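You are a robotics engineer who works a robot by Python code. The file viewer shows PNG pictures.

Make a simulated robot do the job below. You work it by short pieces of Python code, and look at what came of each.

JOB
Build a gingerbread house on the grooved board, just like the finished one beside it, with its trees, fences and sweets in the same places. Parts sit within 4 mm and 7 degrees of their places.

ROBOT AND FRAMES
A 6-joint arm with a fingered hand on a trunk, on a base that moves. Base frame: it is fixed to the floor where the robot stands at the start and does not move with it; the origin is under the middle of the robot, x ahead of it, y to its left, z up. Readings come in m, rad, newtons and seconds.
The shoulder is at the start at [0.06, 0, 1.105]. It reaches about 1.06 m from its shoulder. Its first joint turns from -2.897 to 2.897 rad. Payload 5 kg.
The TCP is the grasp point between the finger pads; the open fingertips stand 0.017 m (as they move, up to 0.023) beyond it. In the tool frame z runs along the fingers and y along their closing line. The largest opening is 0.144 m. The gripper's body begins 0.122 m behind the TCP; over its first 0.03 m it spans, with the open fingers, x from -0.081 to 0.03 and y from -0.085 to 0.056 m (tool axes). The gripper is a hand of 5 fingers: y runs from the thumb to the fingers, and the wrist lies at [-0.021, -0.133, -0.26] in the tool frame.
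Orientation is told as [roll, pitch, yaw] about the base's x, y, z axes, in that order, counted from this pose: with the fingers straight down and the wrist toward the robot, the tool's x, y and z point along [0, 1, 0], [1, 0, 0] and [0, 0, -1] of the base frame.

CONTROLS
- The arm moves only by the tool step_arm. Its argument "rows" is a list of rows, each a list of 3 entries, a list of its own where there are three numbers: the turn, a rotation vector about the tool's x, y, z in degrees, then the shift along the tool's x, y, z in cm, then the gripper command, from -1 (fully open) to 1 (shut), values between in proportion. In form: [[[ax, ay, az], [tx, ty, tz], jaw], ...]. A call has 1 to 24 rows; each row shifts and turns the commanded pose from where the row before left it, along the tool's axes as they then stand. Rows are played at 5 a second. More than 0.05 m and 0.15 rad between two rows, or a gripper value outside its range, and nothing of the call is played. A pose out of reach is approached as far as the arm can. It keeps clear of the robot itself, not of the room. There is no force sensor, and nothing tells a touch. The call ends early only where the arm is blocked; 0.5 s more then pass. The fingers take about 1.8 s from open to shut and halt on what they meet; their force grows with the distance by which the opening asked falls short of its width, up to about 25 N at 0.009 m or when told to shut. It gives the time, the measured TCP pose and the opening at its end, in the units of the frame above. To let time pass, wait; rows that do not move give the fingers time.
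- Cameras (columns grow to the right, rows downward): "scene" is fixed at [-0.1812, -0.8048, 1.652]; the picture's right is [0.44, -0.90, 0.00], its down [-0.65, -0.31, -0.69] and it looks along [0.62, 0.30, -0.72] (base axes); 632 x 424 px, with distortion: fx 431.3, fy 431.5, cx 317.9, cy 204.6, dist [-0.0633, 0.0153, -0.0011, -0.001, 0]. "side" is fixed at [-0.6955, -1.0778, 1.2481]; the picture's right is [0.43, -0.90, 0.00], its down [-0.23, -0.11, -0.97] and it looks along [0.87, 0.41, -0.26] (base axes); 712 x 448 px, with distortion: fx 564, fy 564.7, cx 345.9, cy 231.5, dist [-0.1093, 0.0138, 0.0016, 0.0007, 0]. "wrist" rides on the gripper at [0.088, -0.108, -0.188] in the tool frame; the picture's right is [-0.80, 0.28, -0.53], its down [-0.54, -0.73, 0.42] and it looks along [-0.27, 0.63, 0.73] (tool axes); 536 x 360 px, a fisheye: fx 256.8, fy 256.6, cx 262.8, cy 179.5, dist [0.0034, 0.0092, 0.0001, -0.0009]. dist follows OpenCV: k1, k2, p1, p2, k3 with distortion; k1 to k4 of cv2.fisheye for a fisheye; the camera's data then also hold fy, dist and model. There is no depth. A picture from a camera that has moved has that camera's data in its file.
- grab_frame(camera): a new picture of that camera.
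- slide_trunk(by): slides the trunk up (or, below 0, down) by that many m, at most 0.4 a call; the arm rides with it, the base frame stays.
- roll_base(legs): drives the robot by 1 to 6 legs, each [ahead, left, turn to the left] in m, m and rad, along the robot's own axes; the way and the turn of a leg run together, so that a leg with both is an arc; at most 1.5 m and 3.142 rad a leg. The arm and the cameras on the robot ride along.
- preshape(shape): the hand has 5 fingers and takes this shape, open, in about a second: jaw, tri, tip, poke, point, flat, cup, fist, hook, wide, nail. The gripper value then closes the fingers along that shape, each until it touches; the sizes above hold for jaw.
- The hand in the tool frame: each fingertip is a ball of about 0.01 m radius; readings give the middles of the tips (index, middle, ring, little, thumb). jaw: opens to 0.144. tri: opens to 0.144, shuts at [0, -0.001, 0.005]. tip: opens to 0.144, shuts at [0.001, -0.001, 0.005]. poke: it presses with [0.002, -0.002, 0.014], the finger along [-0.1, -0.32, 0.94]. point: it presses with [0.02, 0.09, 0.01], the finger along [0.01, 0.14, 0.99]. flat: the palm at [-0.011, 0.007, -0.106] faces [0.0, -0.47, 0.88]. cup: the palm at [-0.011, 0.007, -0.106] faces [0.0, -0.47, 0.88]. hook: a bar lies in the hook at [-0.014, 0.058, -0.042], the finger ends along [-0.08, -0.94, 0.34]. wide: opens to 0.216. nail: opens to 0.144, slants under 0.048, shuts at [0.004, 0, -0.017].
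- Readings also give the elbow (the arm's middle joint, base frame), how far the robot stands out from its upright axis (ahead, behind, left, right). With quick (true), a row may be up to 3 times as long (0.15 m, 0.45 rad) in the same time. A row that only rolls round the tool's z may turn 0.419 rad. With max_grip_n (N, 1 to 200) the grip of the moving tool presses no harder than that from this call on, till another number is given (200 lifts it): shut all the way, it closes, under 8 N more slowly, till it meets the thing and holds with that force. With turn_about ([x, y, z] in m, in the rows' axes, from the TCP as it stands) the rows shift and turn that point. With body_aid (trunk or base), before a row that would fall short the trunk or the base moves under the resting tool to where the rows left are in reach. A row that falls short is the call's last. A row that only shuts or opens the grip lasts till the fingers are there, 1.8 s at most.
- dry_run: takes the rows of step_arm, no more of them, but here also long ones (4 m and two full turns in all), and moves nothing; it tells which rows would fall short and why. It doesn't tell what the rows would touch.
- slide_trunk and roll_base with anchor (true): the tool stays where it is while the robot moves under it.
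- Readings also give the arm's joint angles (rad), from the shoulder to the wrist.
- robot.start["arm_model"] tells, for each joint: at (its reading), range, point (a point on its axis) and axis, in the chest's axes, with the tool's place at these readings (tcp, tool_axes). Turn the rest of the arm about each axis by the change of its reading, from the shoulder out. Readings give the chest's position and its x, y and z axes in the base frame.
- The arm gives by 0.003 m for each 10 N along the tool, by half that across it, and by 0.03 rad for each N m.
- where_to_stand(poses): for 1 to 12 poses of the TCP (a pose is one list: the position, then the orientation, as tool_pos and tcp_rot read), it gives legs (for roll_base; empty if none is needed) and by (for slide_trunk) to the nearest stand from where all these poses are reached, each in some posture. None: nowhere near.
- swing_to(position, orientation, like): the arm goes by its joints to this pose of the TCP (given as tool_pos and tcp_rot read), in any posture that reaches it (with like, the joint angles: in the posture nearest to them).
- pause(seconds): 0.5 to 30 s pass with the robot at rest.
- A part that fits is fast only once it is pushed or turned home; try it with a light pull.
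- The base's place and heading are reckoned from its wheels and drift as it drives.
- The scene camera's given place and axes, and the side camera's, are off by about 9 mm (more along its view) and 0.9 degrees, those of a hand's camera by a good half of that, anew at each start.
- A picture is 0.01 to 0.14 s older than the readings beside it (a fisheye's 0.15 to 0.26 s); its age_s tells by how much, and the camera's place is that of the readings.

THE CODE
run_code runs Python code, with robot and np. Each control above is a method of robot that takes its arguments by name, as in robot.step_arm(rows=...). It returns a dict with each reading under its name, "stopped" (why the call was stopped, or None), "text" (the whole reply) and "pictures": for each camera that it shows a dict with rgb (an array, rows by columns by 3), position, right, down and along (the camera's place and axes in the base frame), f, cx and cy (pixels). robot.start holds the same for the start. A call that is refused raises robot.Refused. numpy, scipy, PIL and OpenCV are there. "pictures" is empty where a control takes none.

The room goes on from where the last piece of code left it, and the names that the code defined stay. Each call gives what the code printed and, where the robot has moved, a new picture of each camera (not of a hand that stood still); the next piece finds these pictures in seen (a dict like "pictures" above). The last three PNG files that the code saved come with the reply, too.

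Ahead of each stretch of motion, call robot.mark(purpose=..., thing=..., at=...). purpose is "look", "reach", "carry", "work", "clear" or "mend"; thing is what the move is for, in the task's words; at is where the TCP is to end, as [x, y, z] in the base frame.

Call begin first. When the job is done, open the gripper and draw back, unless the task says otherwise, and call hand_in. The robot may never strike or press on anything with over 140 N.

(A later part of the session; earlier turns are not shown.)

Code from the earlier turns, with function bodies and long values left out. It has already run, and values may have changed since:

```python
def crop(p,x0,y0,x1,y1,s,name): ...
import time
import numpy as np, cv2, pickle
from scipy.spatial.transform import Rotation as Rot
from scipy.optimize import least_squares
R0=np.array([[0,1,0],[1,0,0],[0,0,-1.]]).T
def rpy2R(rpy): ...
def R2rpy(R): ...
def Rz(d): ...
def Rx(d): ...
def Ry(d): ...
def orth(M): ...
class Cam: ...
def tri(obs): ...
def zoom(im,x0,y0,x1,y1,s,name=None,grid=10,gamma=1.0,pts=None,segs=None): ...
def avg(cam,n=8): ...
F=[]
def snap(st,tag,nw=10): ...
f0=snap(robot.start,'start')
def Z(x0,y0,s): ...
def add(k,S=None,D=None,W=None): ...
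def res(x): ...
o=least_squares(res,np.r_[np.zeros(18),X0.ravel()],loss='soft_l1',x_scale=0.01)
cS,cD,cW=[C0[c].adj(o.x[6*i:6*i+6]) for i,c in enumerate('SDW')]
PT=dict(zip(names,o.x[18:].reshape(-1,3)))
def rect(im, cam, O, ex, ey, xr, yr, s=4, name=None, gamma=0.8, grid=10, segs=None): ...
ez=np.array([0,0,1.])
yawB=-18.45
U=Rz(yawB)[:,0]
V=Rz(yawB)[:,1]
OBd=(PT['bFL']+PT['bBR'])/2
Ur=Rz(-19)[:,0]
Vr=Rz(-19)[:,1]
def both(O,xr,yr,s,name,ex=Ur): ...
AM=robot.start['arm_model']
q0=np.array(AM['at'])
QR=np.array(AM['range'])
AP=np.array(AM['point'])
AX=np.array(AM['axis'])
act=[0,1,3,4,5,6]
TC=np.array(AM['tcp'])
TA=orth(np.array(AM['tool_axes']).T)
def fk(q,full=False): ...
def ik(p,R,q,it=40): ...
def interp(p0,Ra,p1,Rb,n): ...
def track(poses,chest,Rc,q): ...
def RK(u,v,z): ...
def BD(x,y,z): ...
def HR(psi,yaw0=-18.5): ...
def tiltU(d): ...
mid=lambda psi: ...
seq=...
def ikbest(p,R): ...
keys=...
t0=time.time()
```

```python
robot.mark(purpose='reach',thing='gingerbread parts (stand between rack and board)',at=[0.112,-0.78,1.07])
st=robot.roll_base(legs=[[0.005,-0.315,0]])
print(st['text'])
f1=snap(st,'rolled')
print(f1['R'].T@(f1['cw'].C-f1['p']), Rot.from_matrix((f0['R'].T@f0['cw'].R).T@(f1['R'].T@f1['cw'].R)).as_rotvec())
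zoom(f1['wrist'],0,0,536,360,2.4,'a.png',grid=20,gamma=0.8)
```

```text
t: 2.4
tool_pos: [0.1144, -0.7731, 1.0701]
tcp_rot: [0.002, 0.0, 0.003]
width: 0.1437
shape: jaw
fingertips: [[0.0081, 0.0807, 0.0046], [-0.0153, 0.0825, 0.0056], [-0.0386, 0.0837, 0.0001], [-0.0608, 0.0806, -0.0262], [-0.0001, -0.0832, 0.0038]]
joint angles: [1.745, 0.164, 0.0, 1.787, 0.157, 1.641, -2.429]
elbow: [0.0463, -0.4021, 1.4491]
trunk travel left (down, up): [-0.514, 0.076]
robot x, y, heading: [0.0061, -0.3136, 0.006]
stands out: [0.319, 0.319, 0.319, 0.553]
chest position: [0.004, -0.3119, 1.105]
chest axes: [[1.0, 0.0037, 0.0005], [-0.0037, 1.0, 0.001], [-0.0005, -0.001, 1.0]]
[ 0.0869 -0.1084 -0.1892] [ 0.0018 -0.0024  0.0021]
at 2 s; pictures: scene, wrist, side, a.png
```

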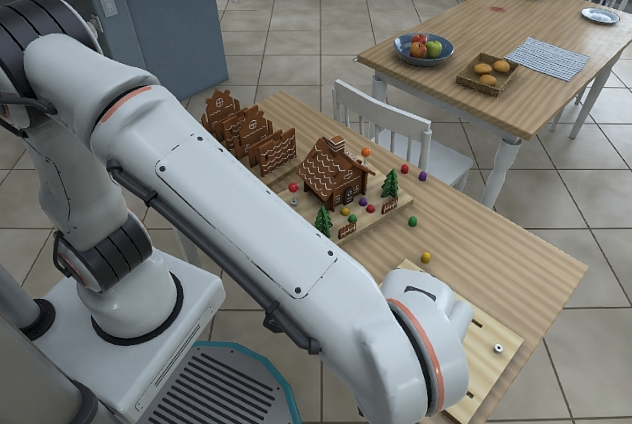

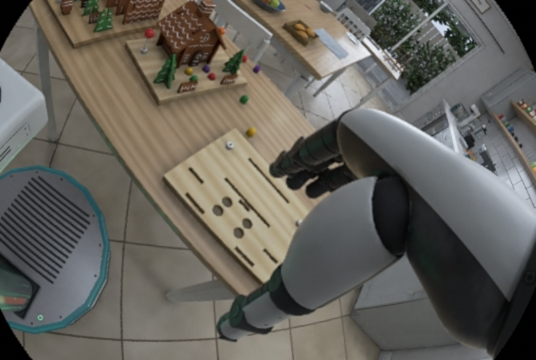

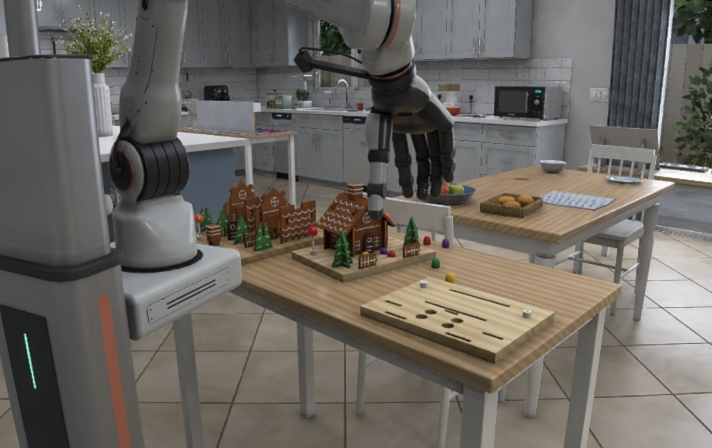

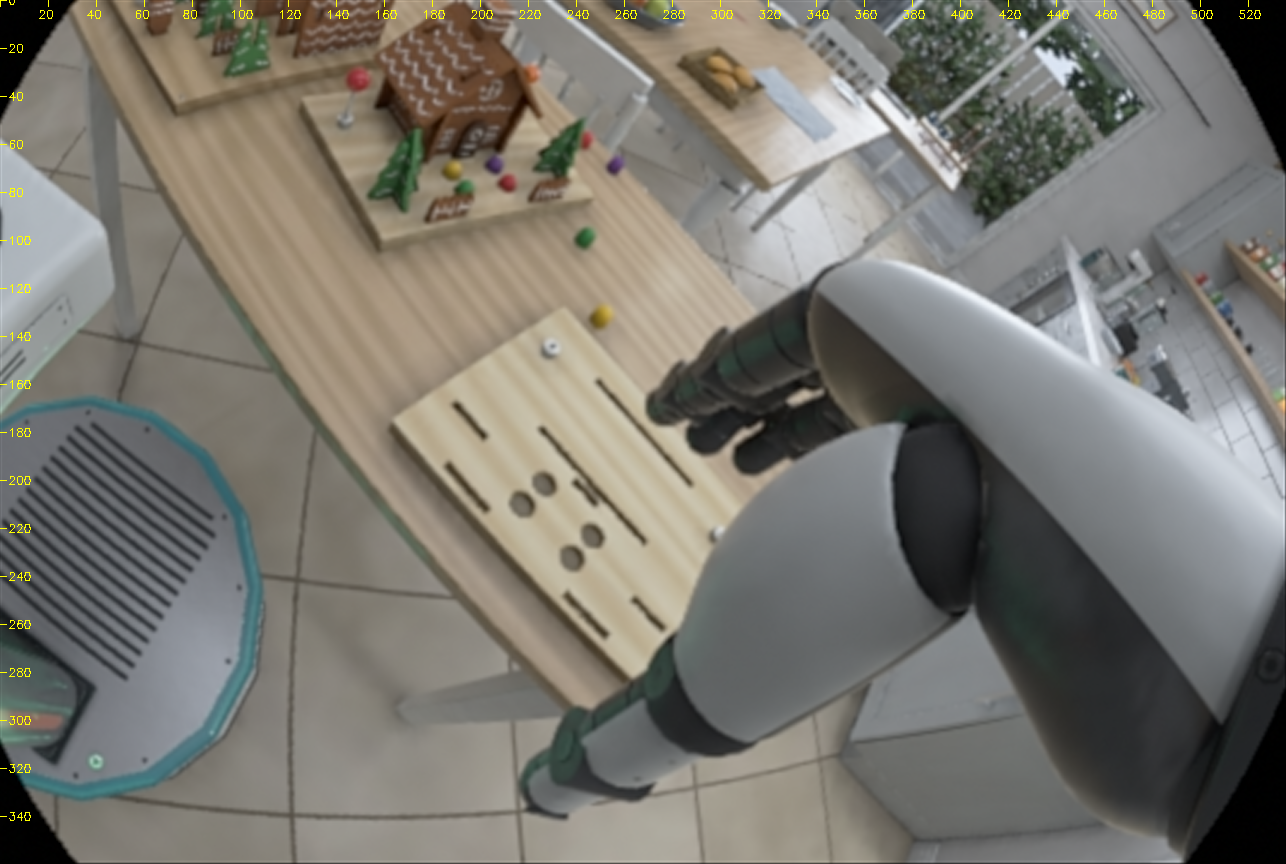

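```python
lib2=r'''
from scipy.ndimage import map_coordinates, gaussian_filter
from matplotlib.path import Path as MPath
'''
try: exec(lib2); HAVE_MPL=True
except Exception as e: print(e); HAVE_MPL=False
lib2=r'''
from scipy.ndimage import map_coordinates, gaussian_filter
def inpoly(poly,q):
    poly=np.asarray(poly,float); x,y=q[:,0:1],q[:,1:2]; a=poly; b=np.roll(poly,-1,0)
    c=((a[:,1]>y)!=(b[:,1]>y))&(x<(b[:,0]-a[:,0])*(y-a[:,1])/(b[:,1]-a[:,1]+1e-12)+a[:,0])
    return c.sum(1)%2==1
def segs2pts(S,n):
    # S (m,2,3), n counts -> points and tangents
    idx=np.repeat(np.arange(len(S)),n); t=np.concatenate([(np.arange(k)+0.5)/k for k in n if k>0])
    return idx,t
def measure(im,uv,nrm,rng_,tang=1,minc=4.0,pol=None,near=0.5):
    # strongest colour edge along the normal, with a preference for near ones
    ds=np.arange(-rng_-1.0,rng_+1.01,0.25); tg=np.stack([-nrm[:,1],nrm[:,0]],1)
    prof=0
    for k in np.arange(-tang,tang+0.1,1.0):
        q=uv[:,None,:]+ds[None,:,None]*nrm[:,None,:]+k*0.7*tg[:,None,:]
        q=q.astype(np.float32); prof=prof+cv2.remap(im,q[...,0],q[...,1],cv2.INTER_CUBIC,borderMode=cv2.BORDER_REPLICATE)
    prof=prof/(2*tang+1)
    if prof.ndim==2: prof=prof[...,None]
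    g=prof[:,4:]-prof[:,:-4]; dd=ds[2:-2]
    m=np.sqrt((g**2).mean(-1))
    if pol is not None:
        sg=np.sign(g.mean(-1))*pol[:,None]; m=np.where(sg<0,0,m)
    pk=np.zeros_like(m,bool); pk[:,1:-1]=(m[:,1:-1]>=m[:,:-2])&(m[:,1:-1]>m[:,2:])
    sc=np.where(pk,m*np.exp(-near*(dd/rng_)**2),0); j=np.clip(sc.argmax(1),1,len(dd)-2); i=np.arange(len(uv))
    a,b,c=m[i,j-1],m[i,j],m[i,j+1]; off=np.clip(0.5*(a-c)/(a-2*b+c-1e-9),-1,1)
    ok=(sc[i,j]>0)&(b>minc)
    return dd[j]+0.25*off,b,ok
def edge_obs(im,cam,S,rng_,vis=None,step=2.0,pol=None,minc=4.0,endgap=1.0):
    S=np.asarray(S,float); L=np.linalg.norm(cam.proj(S[:,0])-cam.proj(S[:,1]),axis=1)
    n=np.maximum(np.round(np.minimum(L,600)/step).astype(int),1); idx,t=segs2pts(S,n)
    X=S[idx,0]+(S[idx,1]-S[idx,0])*t[:,None]; uv=cam.proj(X)
    tg=cam.proj(X+(S[idx,1]-S[idx,0])*1e-3)-uv; tg/=np.linalg.norm(tg,axis=1,keepdims=True)+1e-15; nr=np.stack([tg[:,1],-tg[:,0]],1)
    h,w=im.shape[:2]; k=(uv[:,0]>3)&(uv[:,0]<w-4)&(uv[:,1]>3)&(uv[:,1]<h-4)&(((X-cam.C)@cam.R[:,2])>0.02)
    if cam.fish: k&=np.hypot(uv[:,0]-cam.cx,uv[:,1]-cam.cy)<272
    if vis is not None: k&=vis(X,uv,idx)
    idx,t,uv,nr=idx[k],t[k],uv[k],nr[k]
    if len(idx)==0: return dict(idx=idx,t=t,uv=uv,n=nr,w=t)
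    d,c,ok=measure(im,uv,nr,rng_,pol=None if pol is None else np.asarray(pol)[idx],minc=minc)
    return dict(idx=idx[ok],t=t[ok],uv=(uv+d[:,None]*nr)[ok],n=nr[ok],w=np.minimum(c[ok]/15,1.0))
def edge_res(cam,S,o):
    if len(o['idx'])==0: return np.zeros(0)
    X=S[o['idx'],0]+(S[o['idx'],1]-S[o['idx'],0])*o['t'][:,None]
    return ((cam.proj(X)-o['uv'])*o['n']).sum(1)*o['w']
def loop(P): P=np.asarray(P,float); return np.stack([P,np.roll(P,-1,0)],1)
def rectl(cx,cy,a,b,z=0): return loop([[cx-a,cy-b,z],[cx+a,cy-b,z],[cx+a,cy+b,z],[cx-a,cy+b,z]])
def circl(cx,cy,r,z=0,n=16):
    t=np.arange(n)*2*np.pi/n; r=r*(1+(np.pi/n)**2/3); return loop(np.stack([cx+r*np.cos(t),cy+r*np.sin(t),0*t+z],1))
def curve(cam,S,n=8):
    t=np.linspace(0,1,n)[:,None]; return [cam.proj(a+(b-a)*t) for a,b in S]
def polymask(polys,shape=(360,536),grow=3):
    m=np.zeros(shape,np.uint8)
    for p in polys: cv2.fillPoly(m,[np.round(p).astype(np.int32)],1)
    return cv2.dilate(m,np.ones((2*grow+1,)*2,np.uint8))>0
def maskvis(m): return lambda X,uv,idx:~m[np.clip(np.round(uv[:,1]).astype(int),0,m.shape[0]-1),np.clip(np.round(uv[:,0]).astype(int),0,m.shape[1]-1)]
'''
open('lib2.py','w').write(lib2); exec(lib2)
# board model, mm, x right, y back, z up from the top face
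BP=dict(W=151,D=116,yb=81.5,yf=-9.3,gl=71,gw=4.2,yd=-21,dl=15.7,hx=30.2,h1=-46,h2=-76.3,hr=12.2,tx=113.3,ty=-60,tl=21,fx=71,fy=-104.5,fl=25.7,sx=120.5,sy=57,sr=8,sh=13,th=20)
def board_segs(b):
    G={'out':rectl(0,0,b['W'],b['D']),'gb':rectl(0,b['yb'],b['gl'],b['gw']),'gf':rectl(0,b['yf'],b['gl'],b['gw']),'door':rectl(0,b['yd'],b['dl'],b['gw'])}
    for s,n in((-1,'L'),(1,'R')):
        G['h1'+n]=circl(s*b['hx'],b['h1'],b['hr']);G['h2'+n]=circl(s*b['hx'],b['h2'],b['hr'])
        G['t'+n]=rectl(s*b['tx'],b['ty'],b['tl'],b['gw']);G['f'+n]=rectl(s*b['fx'],b['fy'],b['fl'],b['gw'])
    S=np.concatenate(list(G.values())); lab=np.concatenate([[k]*len(v) for k,v in G.items()])
    return S,lab
def frameB(o,yaw):  # board axes in base: x=-V, y=U
    return np.array(o,float),Rz(yaw-90)
def toW(T,X): return T[0]+(np.asarray(X,float)*1e-3)@T[1].T
def toL(T,X): return ((np.asarray(X,float)-T[0])@T[1])*1e3
TB=frameB(OBd,yawB)
SB,labB=board_segs(BP)
polB=np.where(labB=='out',0,-1)
mask_open=polymask([np.array([(268,168),(285,150),(337,115),(350,108),(400,120),(536,225),(536,360),(450,360),(400,257),(310,315),(265,333),(220,342),(216,322),(240,293),(280,265),(290,235),(315,200),(305,195),(287,188)])])
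cW1=f1['cw'].adj(o.x[12:18])
def fitcam(im,cam,S,vis=None,pol=None,rs=(6,3,2,1.5),sp=0.01,sr=0.02):
    v=np.zeros(6)
    for r_ in rs:
        ob=edge_obs(im,cam.adj(v),S,r_,vis,pol=pol)
        v=least_squares(lambda v:np.r_[edge_res(cam.adj(v),S,ob)/0.3,v[:3]/sp,v[3:]/sr],v,loss='soft_l1',x_scale=0.01).x
    e=edge_res(cam.adj(v),S,ob)
    return cam.adj(v),v,ob,np.sqrt(np.mean(e**2))
zoom(f1['wrist'],150,110,320,300,6,'a.png',segs=curve(cW1,toW(TB,SB)))
```

```text
No module named 'matplotlib'
at 2 s; pictures: a.png
```

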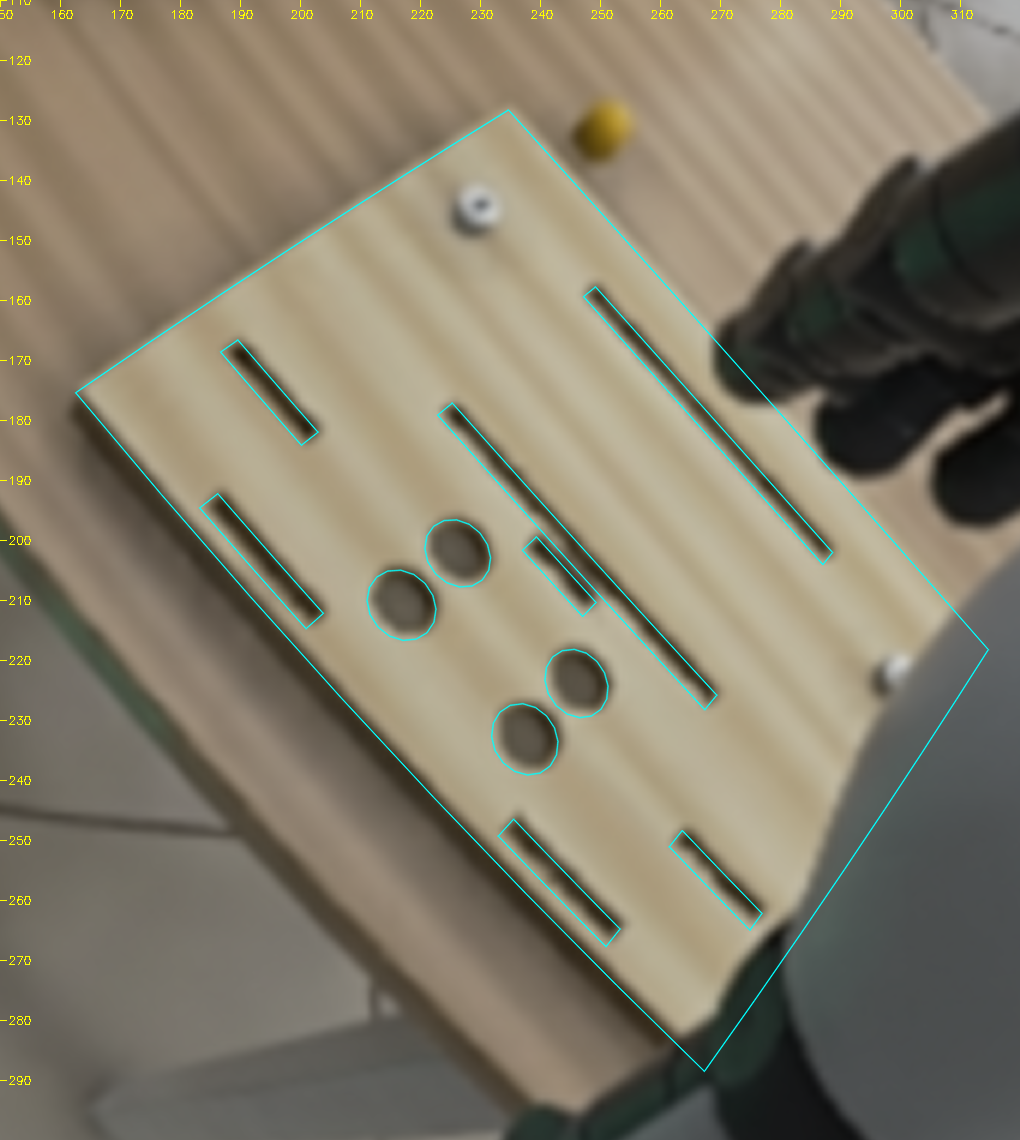

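```python
def mkpath(p0,Ra,way,v=0.04,w=0.13,blend=0.03,ease=True):
    # way: list of (p,R). Returns a list of poses, one per row, with rounded corners
    P_=[np.array(p0,float)]+[np.array(p,float) for p,_ in way]; R_=[Ra]+[R for _,R in way]
    dens=[];seglen=[]
    for i in range(len(way)):
        ang=np.linalg.norm(Rot.from_matrix(R_[i+1]@R_[i].T).as_rotvec())
        seglen.append(max(np.linalg.norm(P_[i+1]-P_[i])/v,ang/w,1e-6))
    cum=np.r_[0,np.cumsum(seglen)]
    def at(s):
        s=min(max(s,0),cum[-1]); i=min(np.searchsorted(cum,s,side='right')-1,len(way)-1); t=(s-cum[i])/seglen[i]
        wv=Rot.from_matrix(R_[i+1]@R_[i].T).as_rotvec()
        return P_[i]+(P_[i+1]-P_[i])*t,Rot.from_rotvec(wv*t).as_matrix()@R_[i]
    T=cum[-1]
    n=int(np.ceil(T+(1.2 if ease and T>1.5 else 0)-1e-6)); n=max(n,1)
    wt=np.ones(n)
    if ease and n>=3: wt[0]=0.5; wt[-1]=0.35
    ss=np.cumsum(wt)/wt.sum()*T
    out=[]
    for s in ss:
        p,R=at(s); b=min(blend/v,s,T-s)
        if b>1e-6 and len(way)>1: p=np.mean([at(s+d)[0] for d in np.linspace(-b,b,7)],0)
        out.append((p,R))
    return out
def torows(p0,Ra,poses,jaws):
    rows=[];p,R=np.array(p0),Ra
    for (q,Q),j in zip(poses,jaws):
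        rows.append([[float(a) for a in np.degrees(Rot.from_matrix(R.T@Q).as_rotvec())],[float(a) for a in 100*R.T@(q-p)],float(j)]); p,R=q,Q
    return rows
def jaw_of(mm): return float(np.clip(1-2*mm/143.7,-1,1))
CH=np.array(st['chest position']); RC=orth(np.array(st['chest axes']).T)
def checkik(poses,q,ch=None,verbose=False):
    ch=CH if ch is None else ch; q=np.array(q,float); me=0;sm=1;mj=0
    for p,R in poses:
        qn,e,s=ik(RC.T@(p-ch),RC.T@R,q,25); mj=max(mj,np.abs(qn-q).max()); q=qn; me=max(me,e); sm=min(sm,s)
        if verbose: print(np.round(p,3),np.round(q[act],2),round(e,4),round(s,3))
    return dict(err=round(me,4),smin=round(sm,3),maxstep=round(mj,2),q=np.round(q,2))
pfk,Rfk=fk(np.array(st['joint angles'])); print(CH+RC@pfk,R2rpy(RC@Rfk),st['tool_pos'])
CMD=[np.array([0.1144,-0.7735,1.0708]),rpy2R([0.001,0,0.0037])]
gy=PT['gYel']
for dz in (0,-0.1):
  for psi in (0,-45,-75):
    way=[(np.array([0.33,-0.76,1.0]),HR(psi/3)),(gy+[0,0,0.08],HR(psi)),(gy,HR(psi)),(gy+[0,0,0.05],HR(psi)),(BD(-30,-46,40),HR(psi)),(BD(-30,-46,10),HR(psi))]
    print(dz,psi,checkik(mkpath(*CMD,way),st['joint angles'],CH+[0,0,dz]))
  for nm,p in (('grn',PT['gGrn']),('red',PT['gRed'])):
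    way=[(np.array([0.33,-0.76,1.0]),HR(0)),(p+[0,0,0.08],HR(0)),(p,HR(0)),(p+[0,0,0.1],HR(0)),(BD(-30,-76,60),HR(-75)),(BD(-30,-76,10),HR(-75))]
    print(dz,nm,checkik(mkpath(*CMD,way),st['joint angles'],CH+[0,0,dz]))
```

```text
[ 0.1145 -0.7731  1.0718] [ 0.0025 -0.0007  0.0037] [0.1144, -0.7731, 1.0701]
0 0 {'err': np.float64(0.0), 'smin': np.float64(0.049), 'maxstep': np.float64(0.14), 'q': array([ 1.39,  0.47,  0.  ,  2.06,  1.  ,  0.7 , -2.25])}
0 -45 {'err': np.float64(0.0917), 'smin': np.float64(0.005), 'maxstep': np.float64(0.74), 'q': array([ 1.21,  0.34,  0.  ,  2.29, -2.86,  0.14,  3.  ])}
0 -75 {'err': np.float64(0.0), 'smin': np.float64(0.034), 'maxstep': np.float64(0.67), 'q': array([ 1.03,  0.36,  0.  ,  2.26, -1.77,  0.4 ,  2.07])}
0 grn {'err': np.float64(0.0), 'smin': np.float64(0.013), 'maxstep': np.float64(0.74), 'q': array([ 1.09,  0.32,  0.  ,  2.33, -1.89,  0.38,  2.17])}
0 red {'err': np.float64(0.0), 'smin': np.float64(0.029), 'maxstep': np.float64(0.25), 'q': array([ 1.09,  0.32,  0.  ,  2.33, -1.89,  0.38,  2.17])}
-0.1 0 {'err': np.float64(0.0), 'smin': np.float64(0.067), 'maxstep': np.float64(0.18), 'q': array([ 1.39,  0.27,  0.  ,  2.04,  0.71,  0.83, -1.97])}
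-0.1 -45 {'err': np.float64(0.0), 'smin': np.float64(0.019), 'maxstep': np.float64(0.4), 'q': array([ 1.21,  0.11,  0.  ,  2.26,  0.38,  0.17, -0.54])}
-0.1 -75 {'err': np.float64(0.0), 'smin': np.float64(0.052), 'maxstep': np.float64(0.41), 'q': array([ 1.03,  0.12,  0.  ,  2.24, -1.14,  0.48,  1.36])}
-0.1 grn {'err': np.float64(0.0), 'smin': np.float64(0.044), 'maxstep': np.float64(0.25), 'q': array([ 1.09,  0.07,  0.  ,  2.31, -1.15,  0.43,  1.36])}
-0.1 red {'err': np.float64(0.0), 'smin': np.float64(0.047), 'maxstep': np.float64(0.18), 'q': array([ 1.09,  0.07,  0.  ,  2.31, -1.15,  0.43,  1.36])}
at 2 s; pictures: none, as the robot has not moved
```

```python
keys2=keys+[('g-45',BD(-30,-46,10),HR(-45)),('g-75',BD(-30,-76,10),HR(-75)),('g0',BD(-30,-76,10),HR(0)),('lolL',BD(-120,57,65),HR(0)),('red',PT['gRed'],HR(0))]
print('     ',' '.join('%4s'%k[0] for k in keys2))
for dz in (0,-0.1,-0.15,-0.2,-0.25):
    print('%5.2f'%dz,' '.join('%4d'%(1000*ikbest(RC.T@(p-CH-[0,0,dz]),RC.T@R)[1]) for n,p,R in keys2))
```

```text
G1 G1up   T1   R2   T4   Gb   Gf   fR   fL   tL  WR-  TR-  TL-  TR+  WR+  rL-  rR-  rL+  rR+  gum g-45 g-75   g0 lolL  red
 0.00   86   78   74  110  106   87   94   94   77   70   74   58   79   28    0   90  133    0  107   52   19   37   78   60   44
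-0.10   83   57   90  112  125  100  110  107   96   89   90   78  100    0    0   80  130    0  101   72   19   46   96   80   67
-0.15   78   31   98  110  131  102  113  112  106   99   97   88  109    0    0   71  128    0   96   78   35   58  106   90   79
-0.20   69    0  102  107  131  100  112  114  115  107  101   97  116    0    0   57  126    0   88   76   50   70  115  101   83
-0.25   55    0  102  101  129   94  107  113  122  115  100  102  122    0    0   36  124    0   78   70   65   81  122  110   78
at 2 s; pictures: none, as the robot has not moved
```

```python
robot.mark(purpose='reach',thing='yellow sweet',at=[0.503,-0.765,0.815])
st=robot.preshape(shape='tip')
st=robot.slide_trunk(by=-0.15)
print(st['text'])
CMD[0]=CMD[0]+[0,0,-0.15]
f2=snap(st,'low')
def poses3(f):
    st=f['st']; ch=np.array(st['chest position']); rc=orth(np.array(st['chest axes']).T); p,R=fk(np.array(st['joint angles']))
    print('read',f['p'],R2rpy(f['R'])); print('fk  ',ch+rc@p,R2rpy(rc@R))
    Rw=f['cw'].R@RHE.T; print('cam ',f['cw'].C-Rw@PHE,R2rpy(Rw))
RHE=orth(f0['R'].T@f0['cw'].R+f1['R'].T@f1['cw'].R); PHE=np.array([0.088,-0.108,-0.1885])
for f in F: poses3(f)
zoom(f2['wrist'],0,0,536,360,2.4,'a.png',grid=20,gamma=0.8)
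zoom(f2['side'],270,90,490,330,5,'b.png',gamma=0.7)
```

```text
t: 5.7
tool_pos: [0.1154, -0.7725, 0.9221]
tcp_rot: [0.002, 0.002, 0.003]
width: 0.1401
shape: tip
fingertips: [[-0.0004, 0.0757, 0.0057], [-0.0138, -0.0048, -0.0668], [-0.035, -0.0099, -0.0772], [-0.0519, -0.0113, -0.0867], [-0.0001, -0.0832, 0.0038]]
joint angles: [1.745, 0.164, 0.0, 1.789, 0.159, 1.639, -2.429]
elbow: [0.0462, -0.4074, 1.2994]
trunk travel left (down, up): [-0.364, 0.226]
robot x, y, heading: [0.0061, -0.3136, 0.006]
stands out: [0.319, 0.319, 0.319, 0.552]
chest position: [0.0036, -0.3105, 0.9543]
chest axes: [[1.0, 0.0036, 0.0005], [-0.0036, 1.0, 0.0009], [-0.0005, -0.0009, 1.0]]
read [ 0.1069 -0.4653  1.0702] [0.002 0.    0.   ]
fk   [ 0.1075 -0.463   1.071 ] [-0.0009  0.0001 -0.0005]
cam  [ 0.1067 -0.4643  1.0713] [ 0.0002  0.0004 -0.0003]
read [ 0.1144 -0.7731  1.0701] [0.002 0.    0.003]
fk   [ 0.1145 -0.7731  1.0718] [ 0.0025 -0.0007  0.0037]
cam  [ 0.1141 -0.7738  1.0707] [ 0.0038 -0.0004  0.0033]
read [ 0.1154 -0.7725  0.9221] [0.002 0.002 0.003]
fk   [ 0.1144 -0.7715  0.9205] [ 0.0025 -0.0016  0.003 ]
cam  [ 0.1142 -0.7727  0.922 ] [-0.0003 -0.0008  0.005 ]
at 6 s; pictures: scene, wrist, side, a.png, b.png
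```

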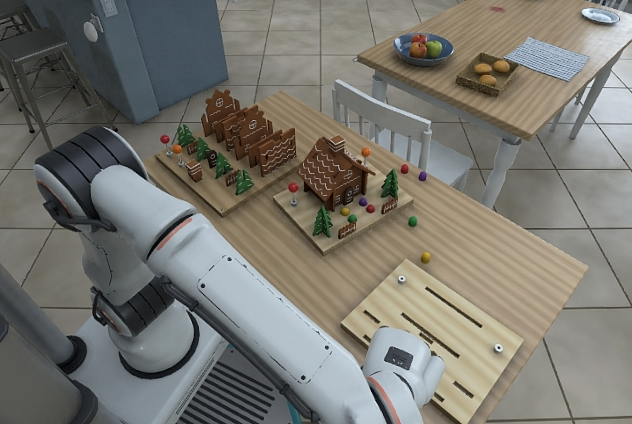

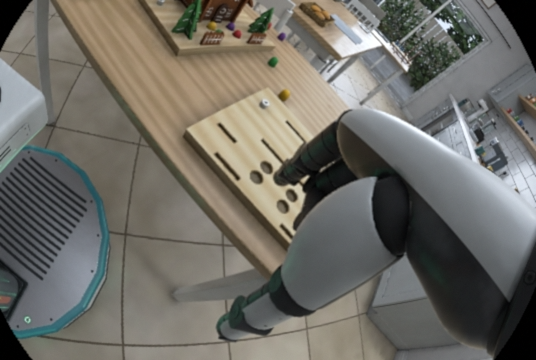

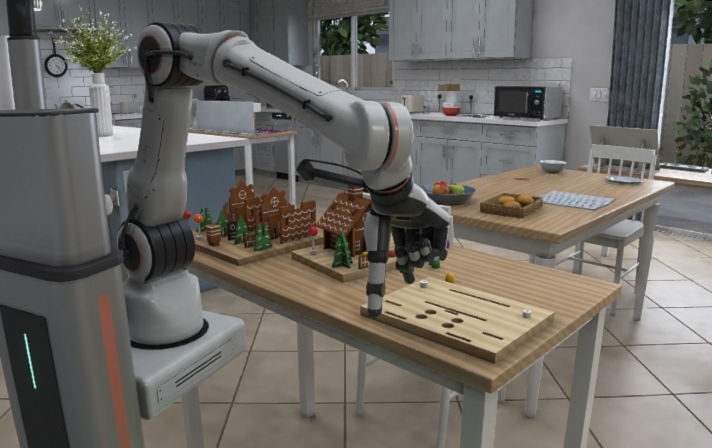

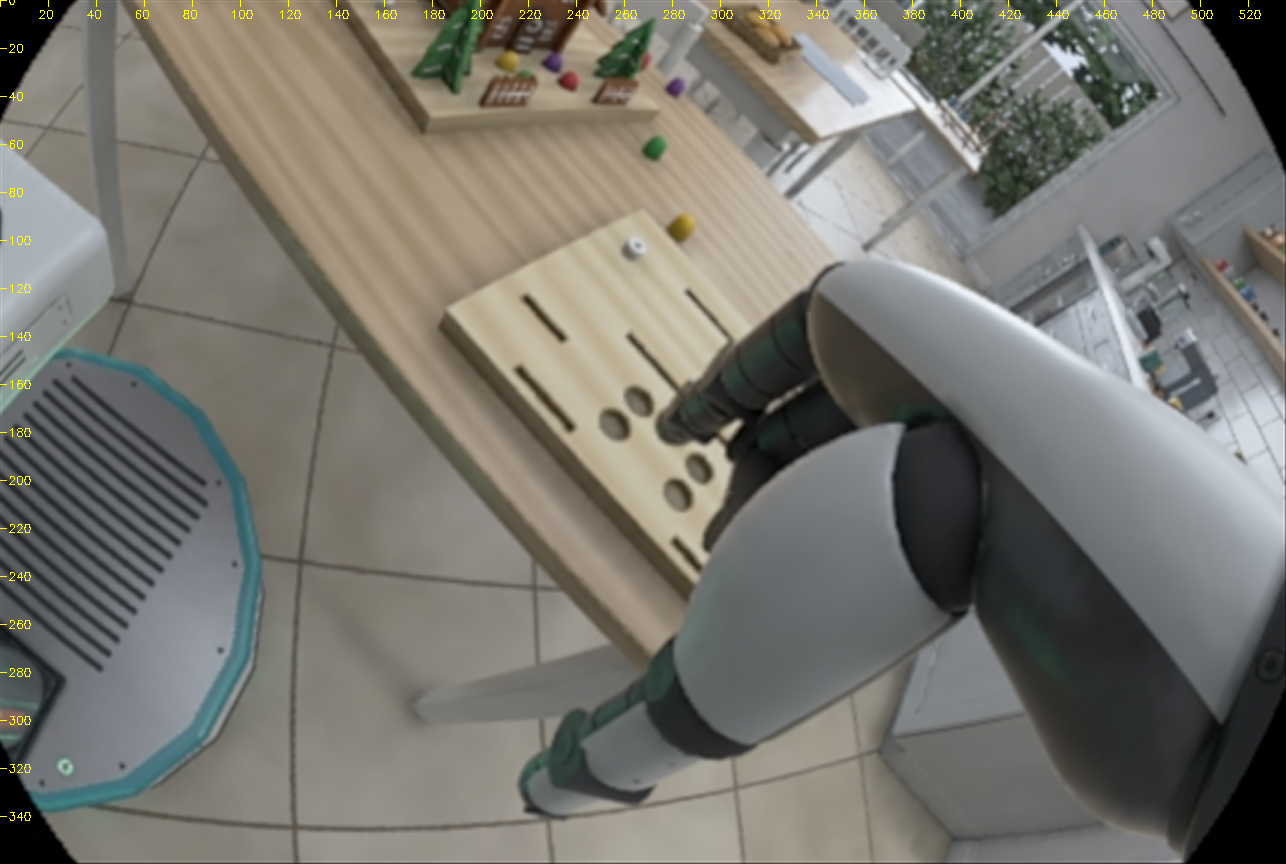

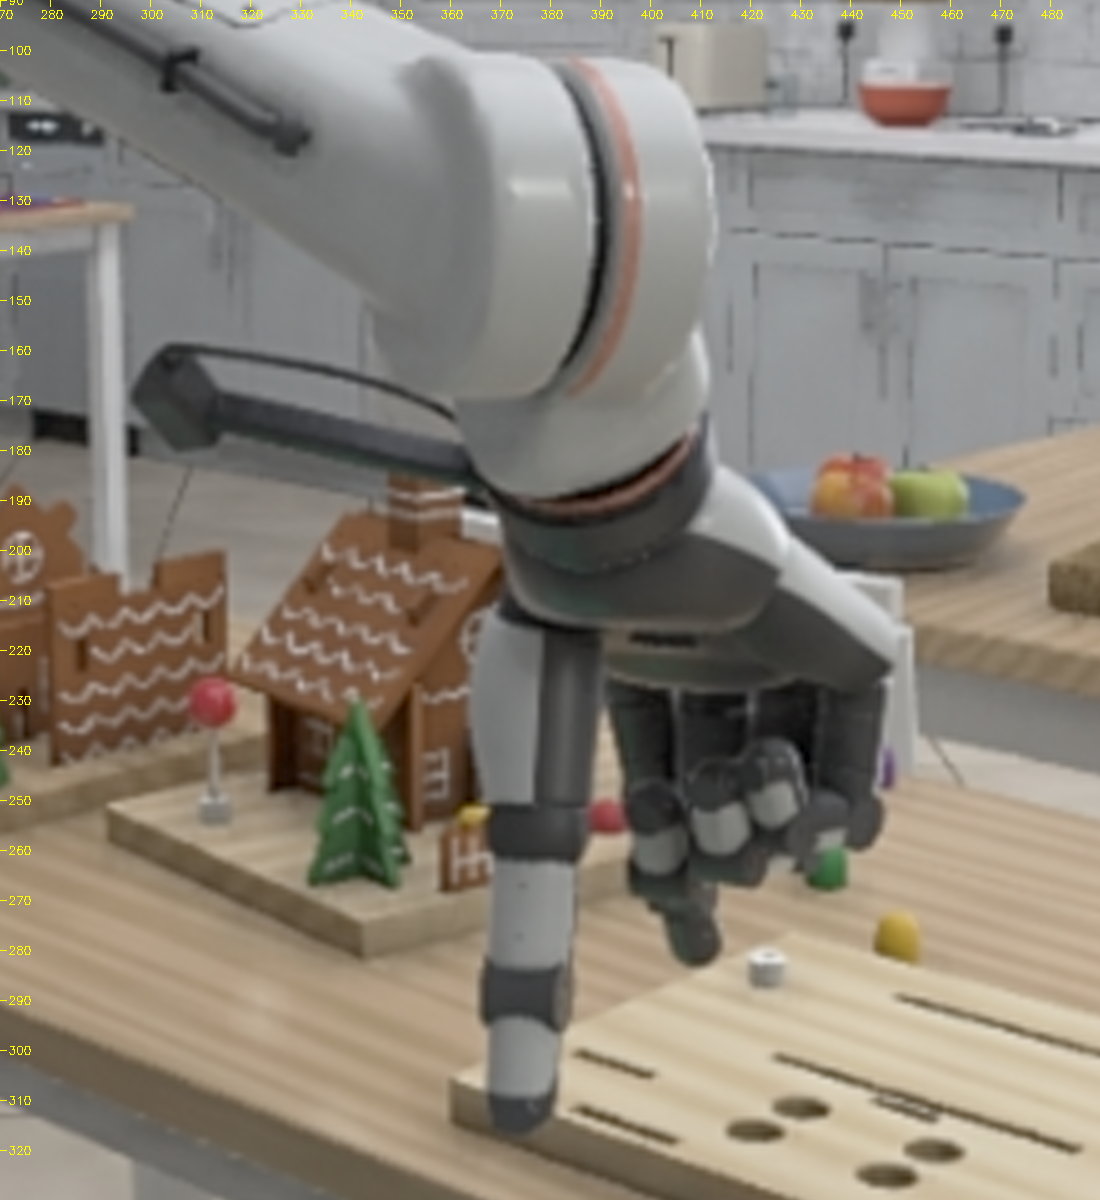

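```python
JAW=[-1.0]; LOG=[]
def go(way,jaw=None,v=0.04,w=0.13,blend=0.03,ease=True,grip=None,jaw_at=0.0,check=True,pad=0):
    global st
    poses=mkpath(CMD[0],CMD[1],way,v,w,blend,ease)
    poses+= [poses[-1]]*pad
    if check:
        c=checkik(poses,st['joint angles'],np.array(st['chest position']))
        if c['err']>0.001 or c['maxstep']>0.6: raise RuntimeError(str(c))
    j1=JAW[0] if jaw is None else jaw
    jaws=[JAW[0] if (i+1)/len(poses)<=jaw_at else j1 for i in range(len(poses))]
    rows=torows(CMD[0],CMD[1],poses,jaws)
    for i in range(0,len(rows),24):
        kw={} if grip is None else {'max_grip_n':grip}
        st=robot.step_arm(rows=rows[i:i+24],**kw)
        k=min(i+24,len(rows))-1; CMD[0],CMD[1]=poses[k]; JAW[0]=jaws[k]
        if st['stopped']: print('STOPPED',st['stopped'],st['text']); break
    d=np.array(st['tool_pos'])-CMD[0]; dr=Rot.from_matrix(rpy2R(st['tcp_rot'])@CMD[1].T).as_rotvec()
    print('t %.1f rows %d read-cmd mm'%(st['t'],len(rows)),np.round(d*1e3,1),'deg',np.round(np.degrees(dr),2),'width %.1f'%(1e3*st['width']),'trunk',st['trunk travel left (down, up)'])
    return st
def shot(tag,nw=10):
    f=snap(st,tag,nw); f['cmd']=(CMD[0].copy(),CMD[1].copy()); return f
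f0['cmd']=None; f1['cmd']=(CMD[0]+[0,0,0.15],CMD[1].copy()); f2['cmd']=(CMD[0].copy(),CMD[1].copy())
go([(np.array([0.32,-0.77,0.93]),HR(-15))],jaw=jaw_of(36))
print(st['text'])
f3=shot('overboard'); poses3(f3)
zoom(f3['wrist'],0,0,536,360,2.4,'a.png',grid=20,gamma=0.8)
zoom(f3['side'],330,90,550,330,5,'b.png',gamma=0.7)
```

```text
t 7.6 rows 7 read-cmd mm [1.4 1.8 0.7] deg [ 0.14 -0.09 -0.02] width 38.3 trunk [-0.364, 0.226]
t: 7.6
tool_pos: [0.3214, -0.7682, 0.9307]
tcp_rot: [0.003, 0.0, -0.585]
width: 0.0383
shape: tip
fingertips: [[0.0024, 0.0216, 0.0035], [-0.0134, -0.0053, -0.069], [-0.0347, -0.0096, -0.0794], [-0.0515, -0.0114, -0.0883], [-0.0004, -0.0291, 0.0037]]
joint angles: [1.255, -0.028, 0.0, 1.986, 0.363, 0.86, -1.244]
elbow: [0.0731, -0.3356, 1.311]
joints allow a turn about the tool's z of: [0.349, -1.571]
trunk travel left (down, up): [-0.364, 0.226]
robot x, y, heading: [0.0061, -0.3136, 0.006]
stands out: [0.375, 0.319, 0.319, 0.551]
chest position: [0.0041, -0.3102, 0.9543]
chest axes: [[1.0, 0.0036, 0.0], [-0.0036, 1.0, 0.0007], [0.0, -0.0007, 1.0]]
read [ 0.3214 -0.7682  0.9307] [ 0.003  0.    -0.585]
fk   [ 0.3212 -0.7673  0.9305] [ 0.0009 -0.0013 -0.5844]
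cam  [ 0.3216 -0.7679  0.9301] [ 0.0044  0.0006 -0.5836]
at 8 s; pictures: scene, wrist, side, a.png, b.png
```

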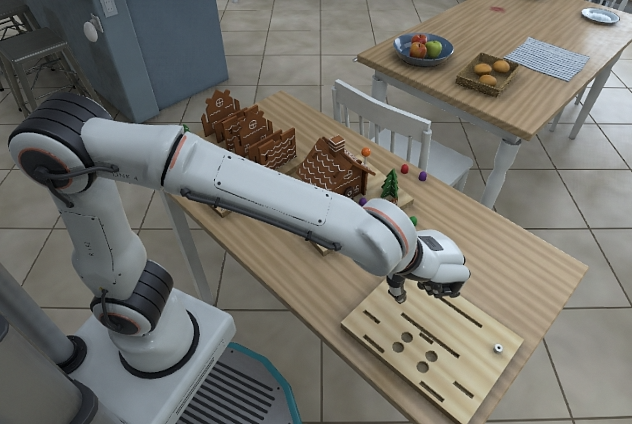

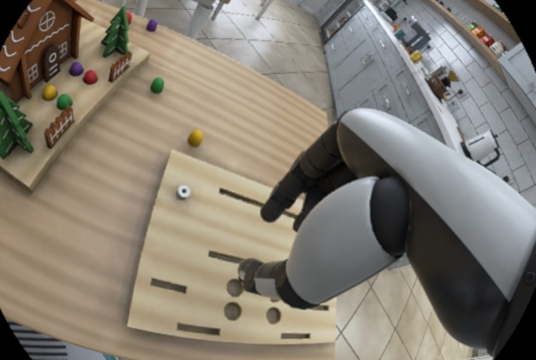

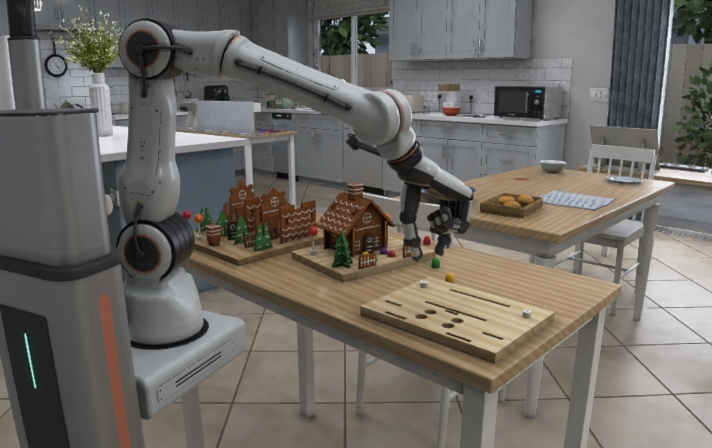

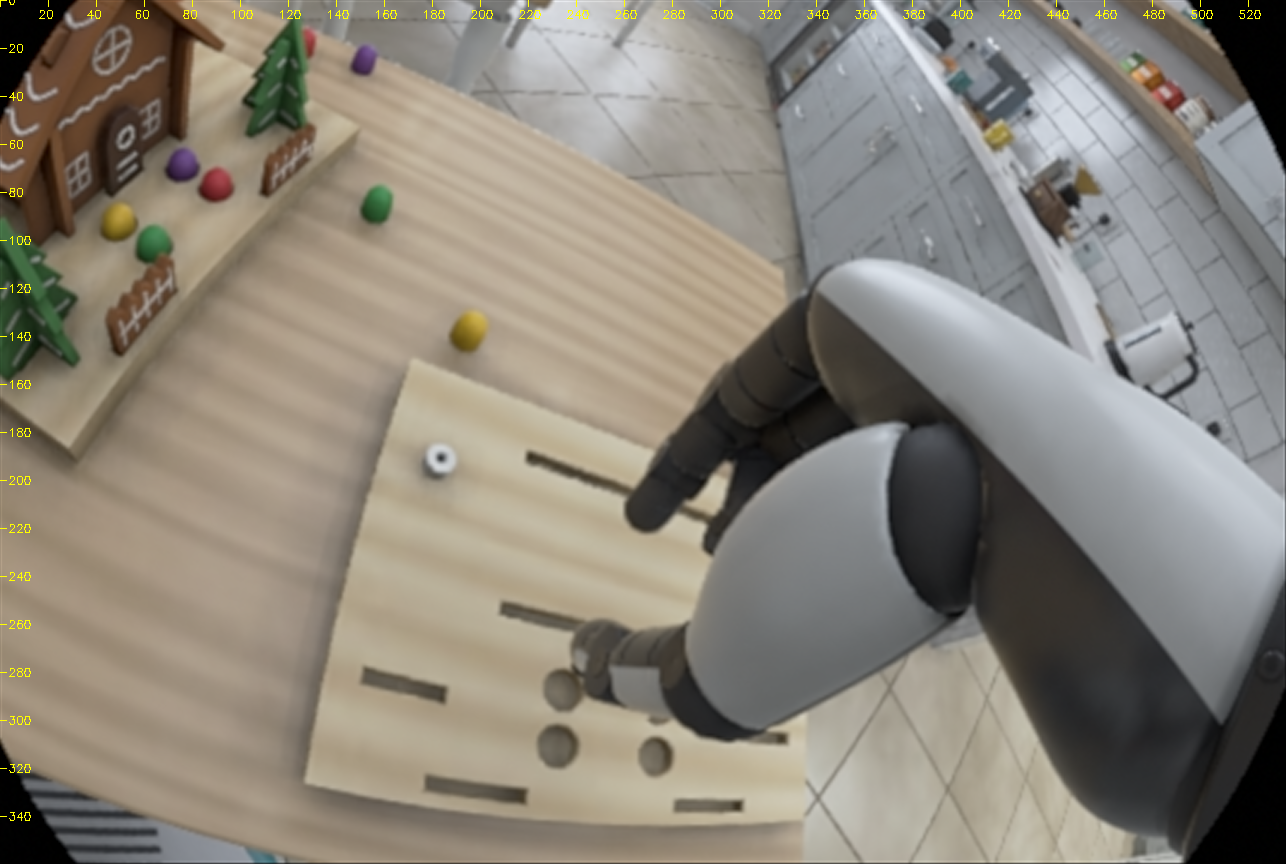

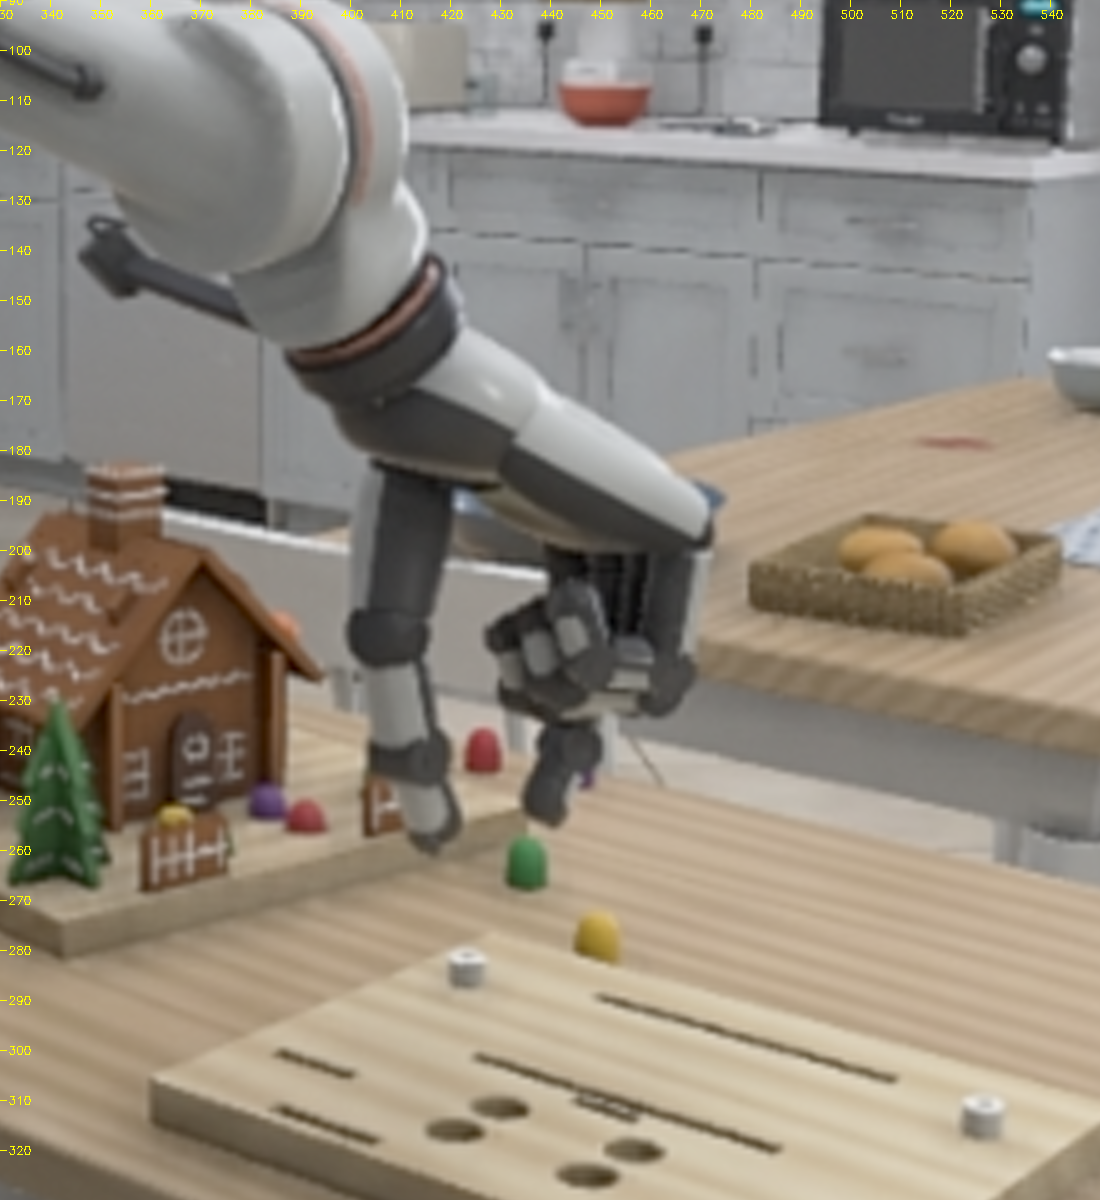

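```python
go([(gy+[0,0,0.055],HR(-80))])
print(st['fingertips'],st['width'])
f4=shot('aboveYellow'); poses3(f4)
zoom(f4['wrist'],0,0,536,360,2.4,'a.png',grid=20,gamma=0.8)
zoom(f4['side'],370,130,550,310,6,'b.png',gamma=0.7)
```

```text
t 10.8 rows 10 read-cmd mm [ 1.   0.8 -0.1] deg [0.2  0.2  0.12] width 34.9 trunk [-0.364, 0.226]
[[0.0003, 0.0278, 0.0056], [-0.0122, -0.0049, -0.0671], [-0.0355, -0.01, -0.0779], [-0.0508, -0.011, -0.0864], [0.0001, -0.0293, 0.004]] 0.0349
read [ 0.5036 -0.7639  0.8666] [-0.004  0.003 -1.717]
fk   [ 0.5041 -0.7619  0.8692] [-0.0024  0.0017 -1.7162]
cam  [ 0.5028 -0.7628  0.8668] [-0.0025  0.0038 -1.716 ]
at 11 s; pictures: scene, wrist, side, a.png, b.png
```

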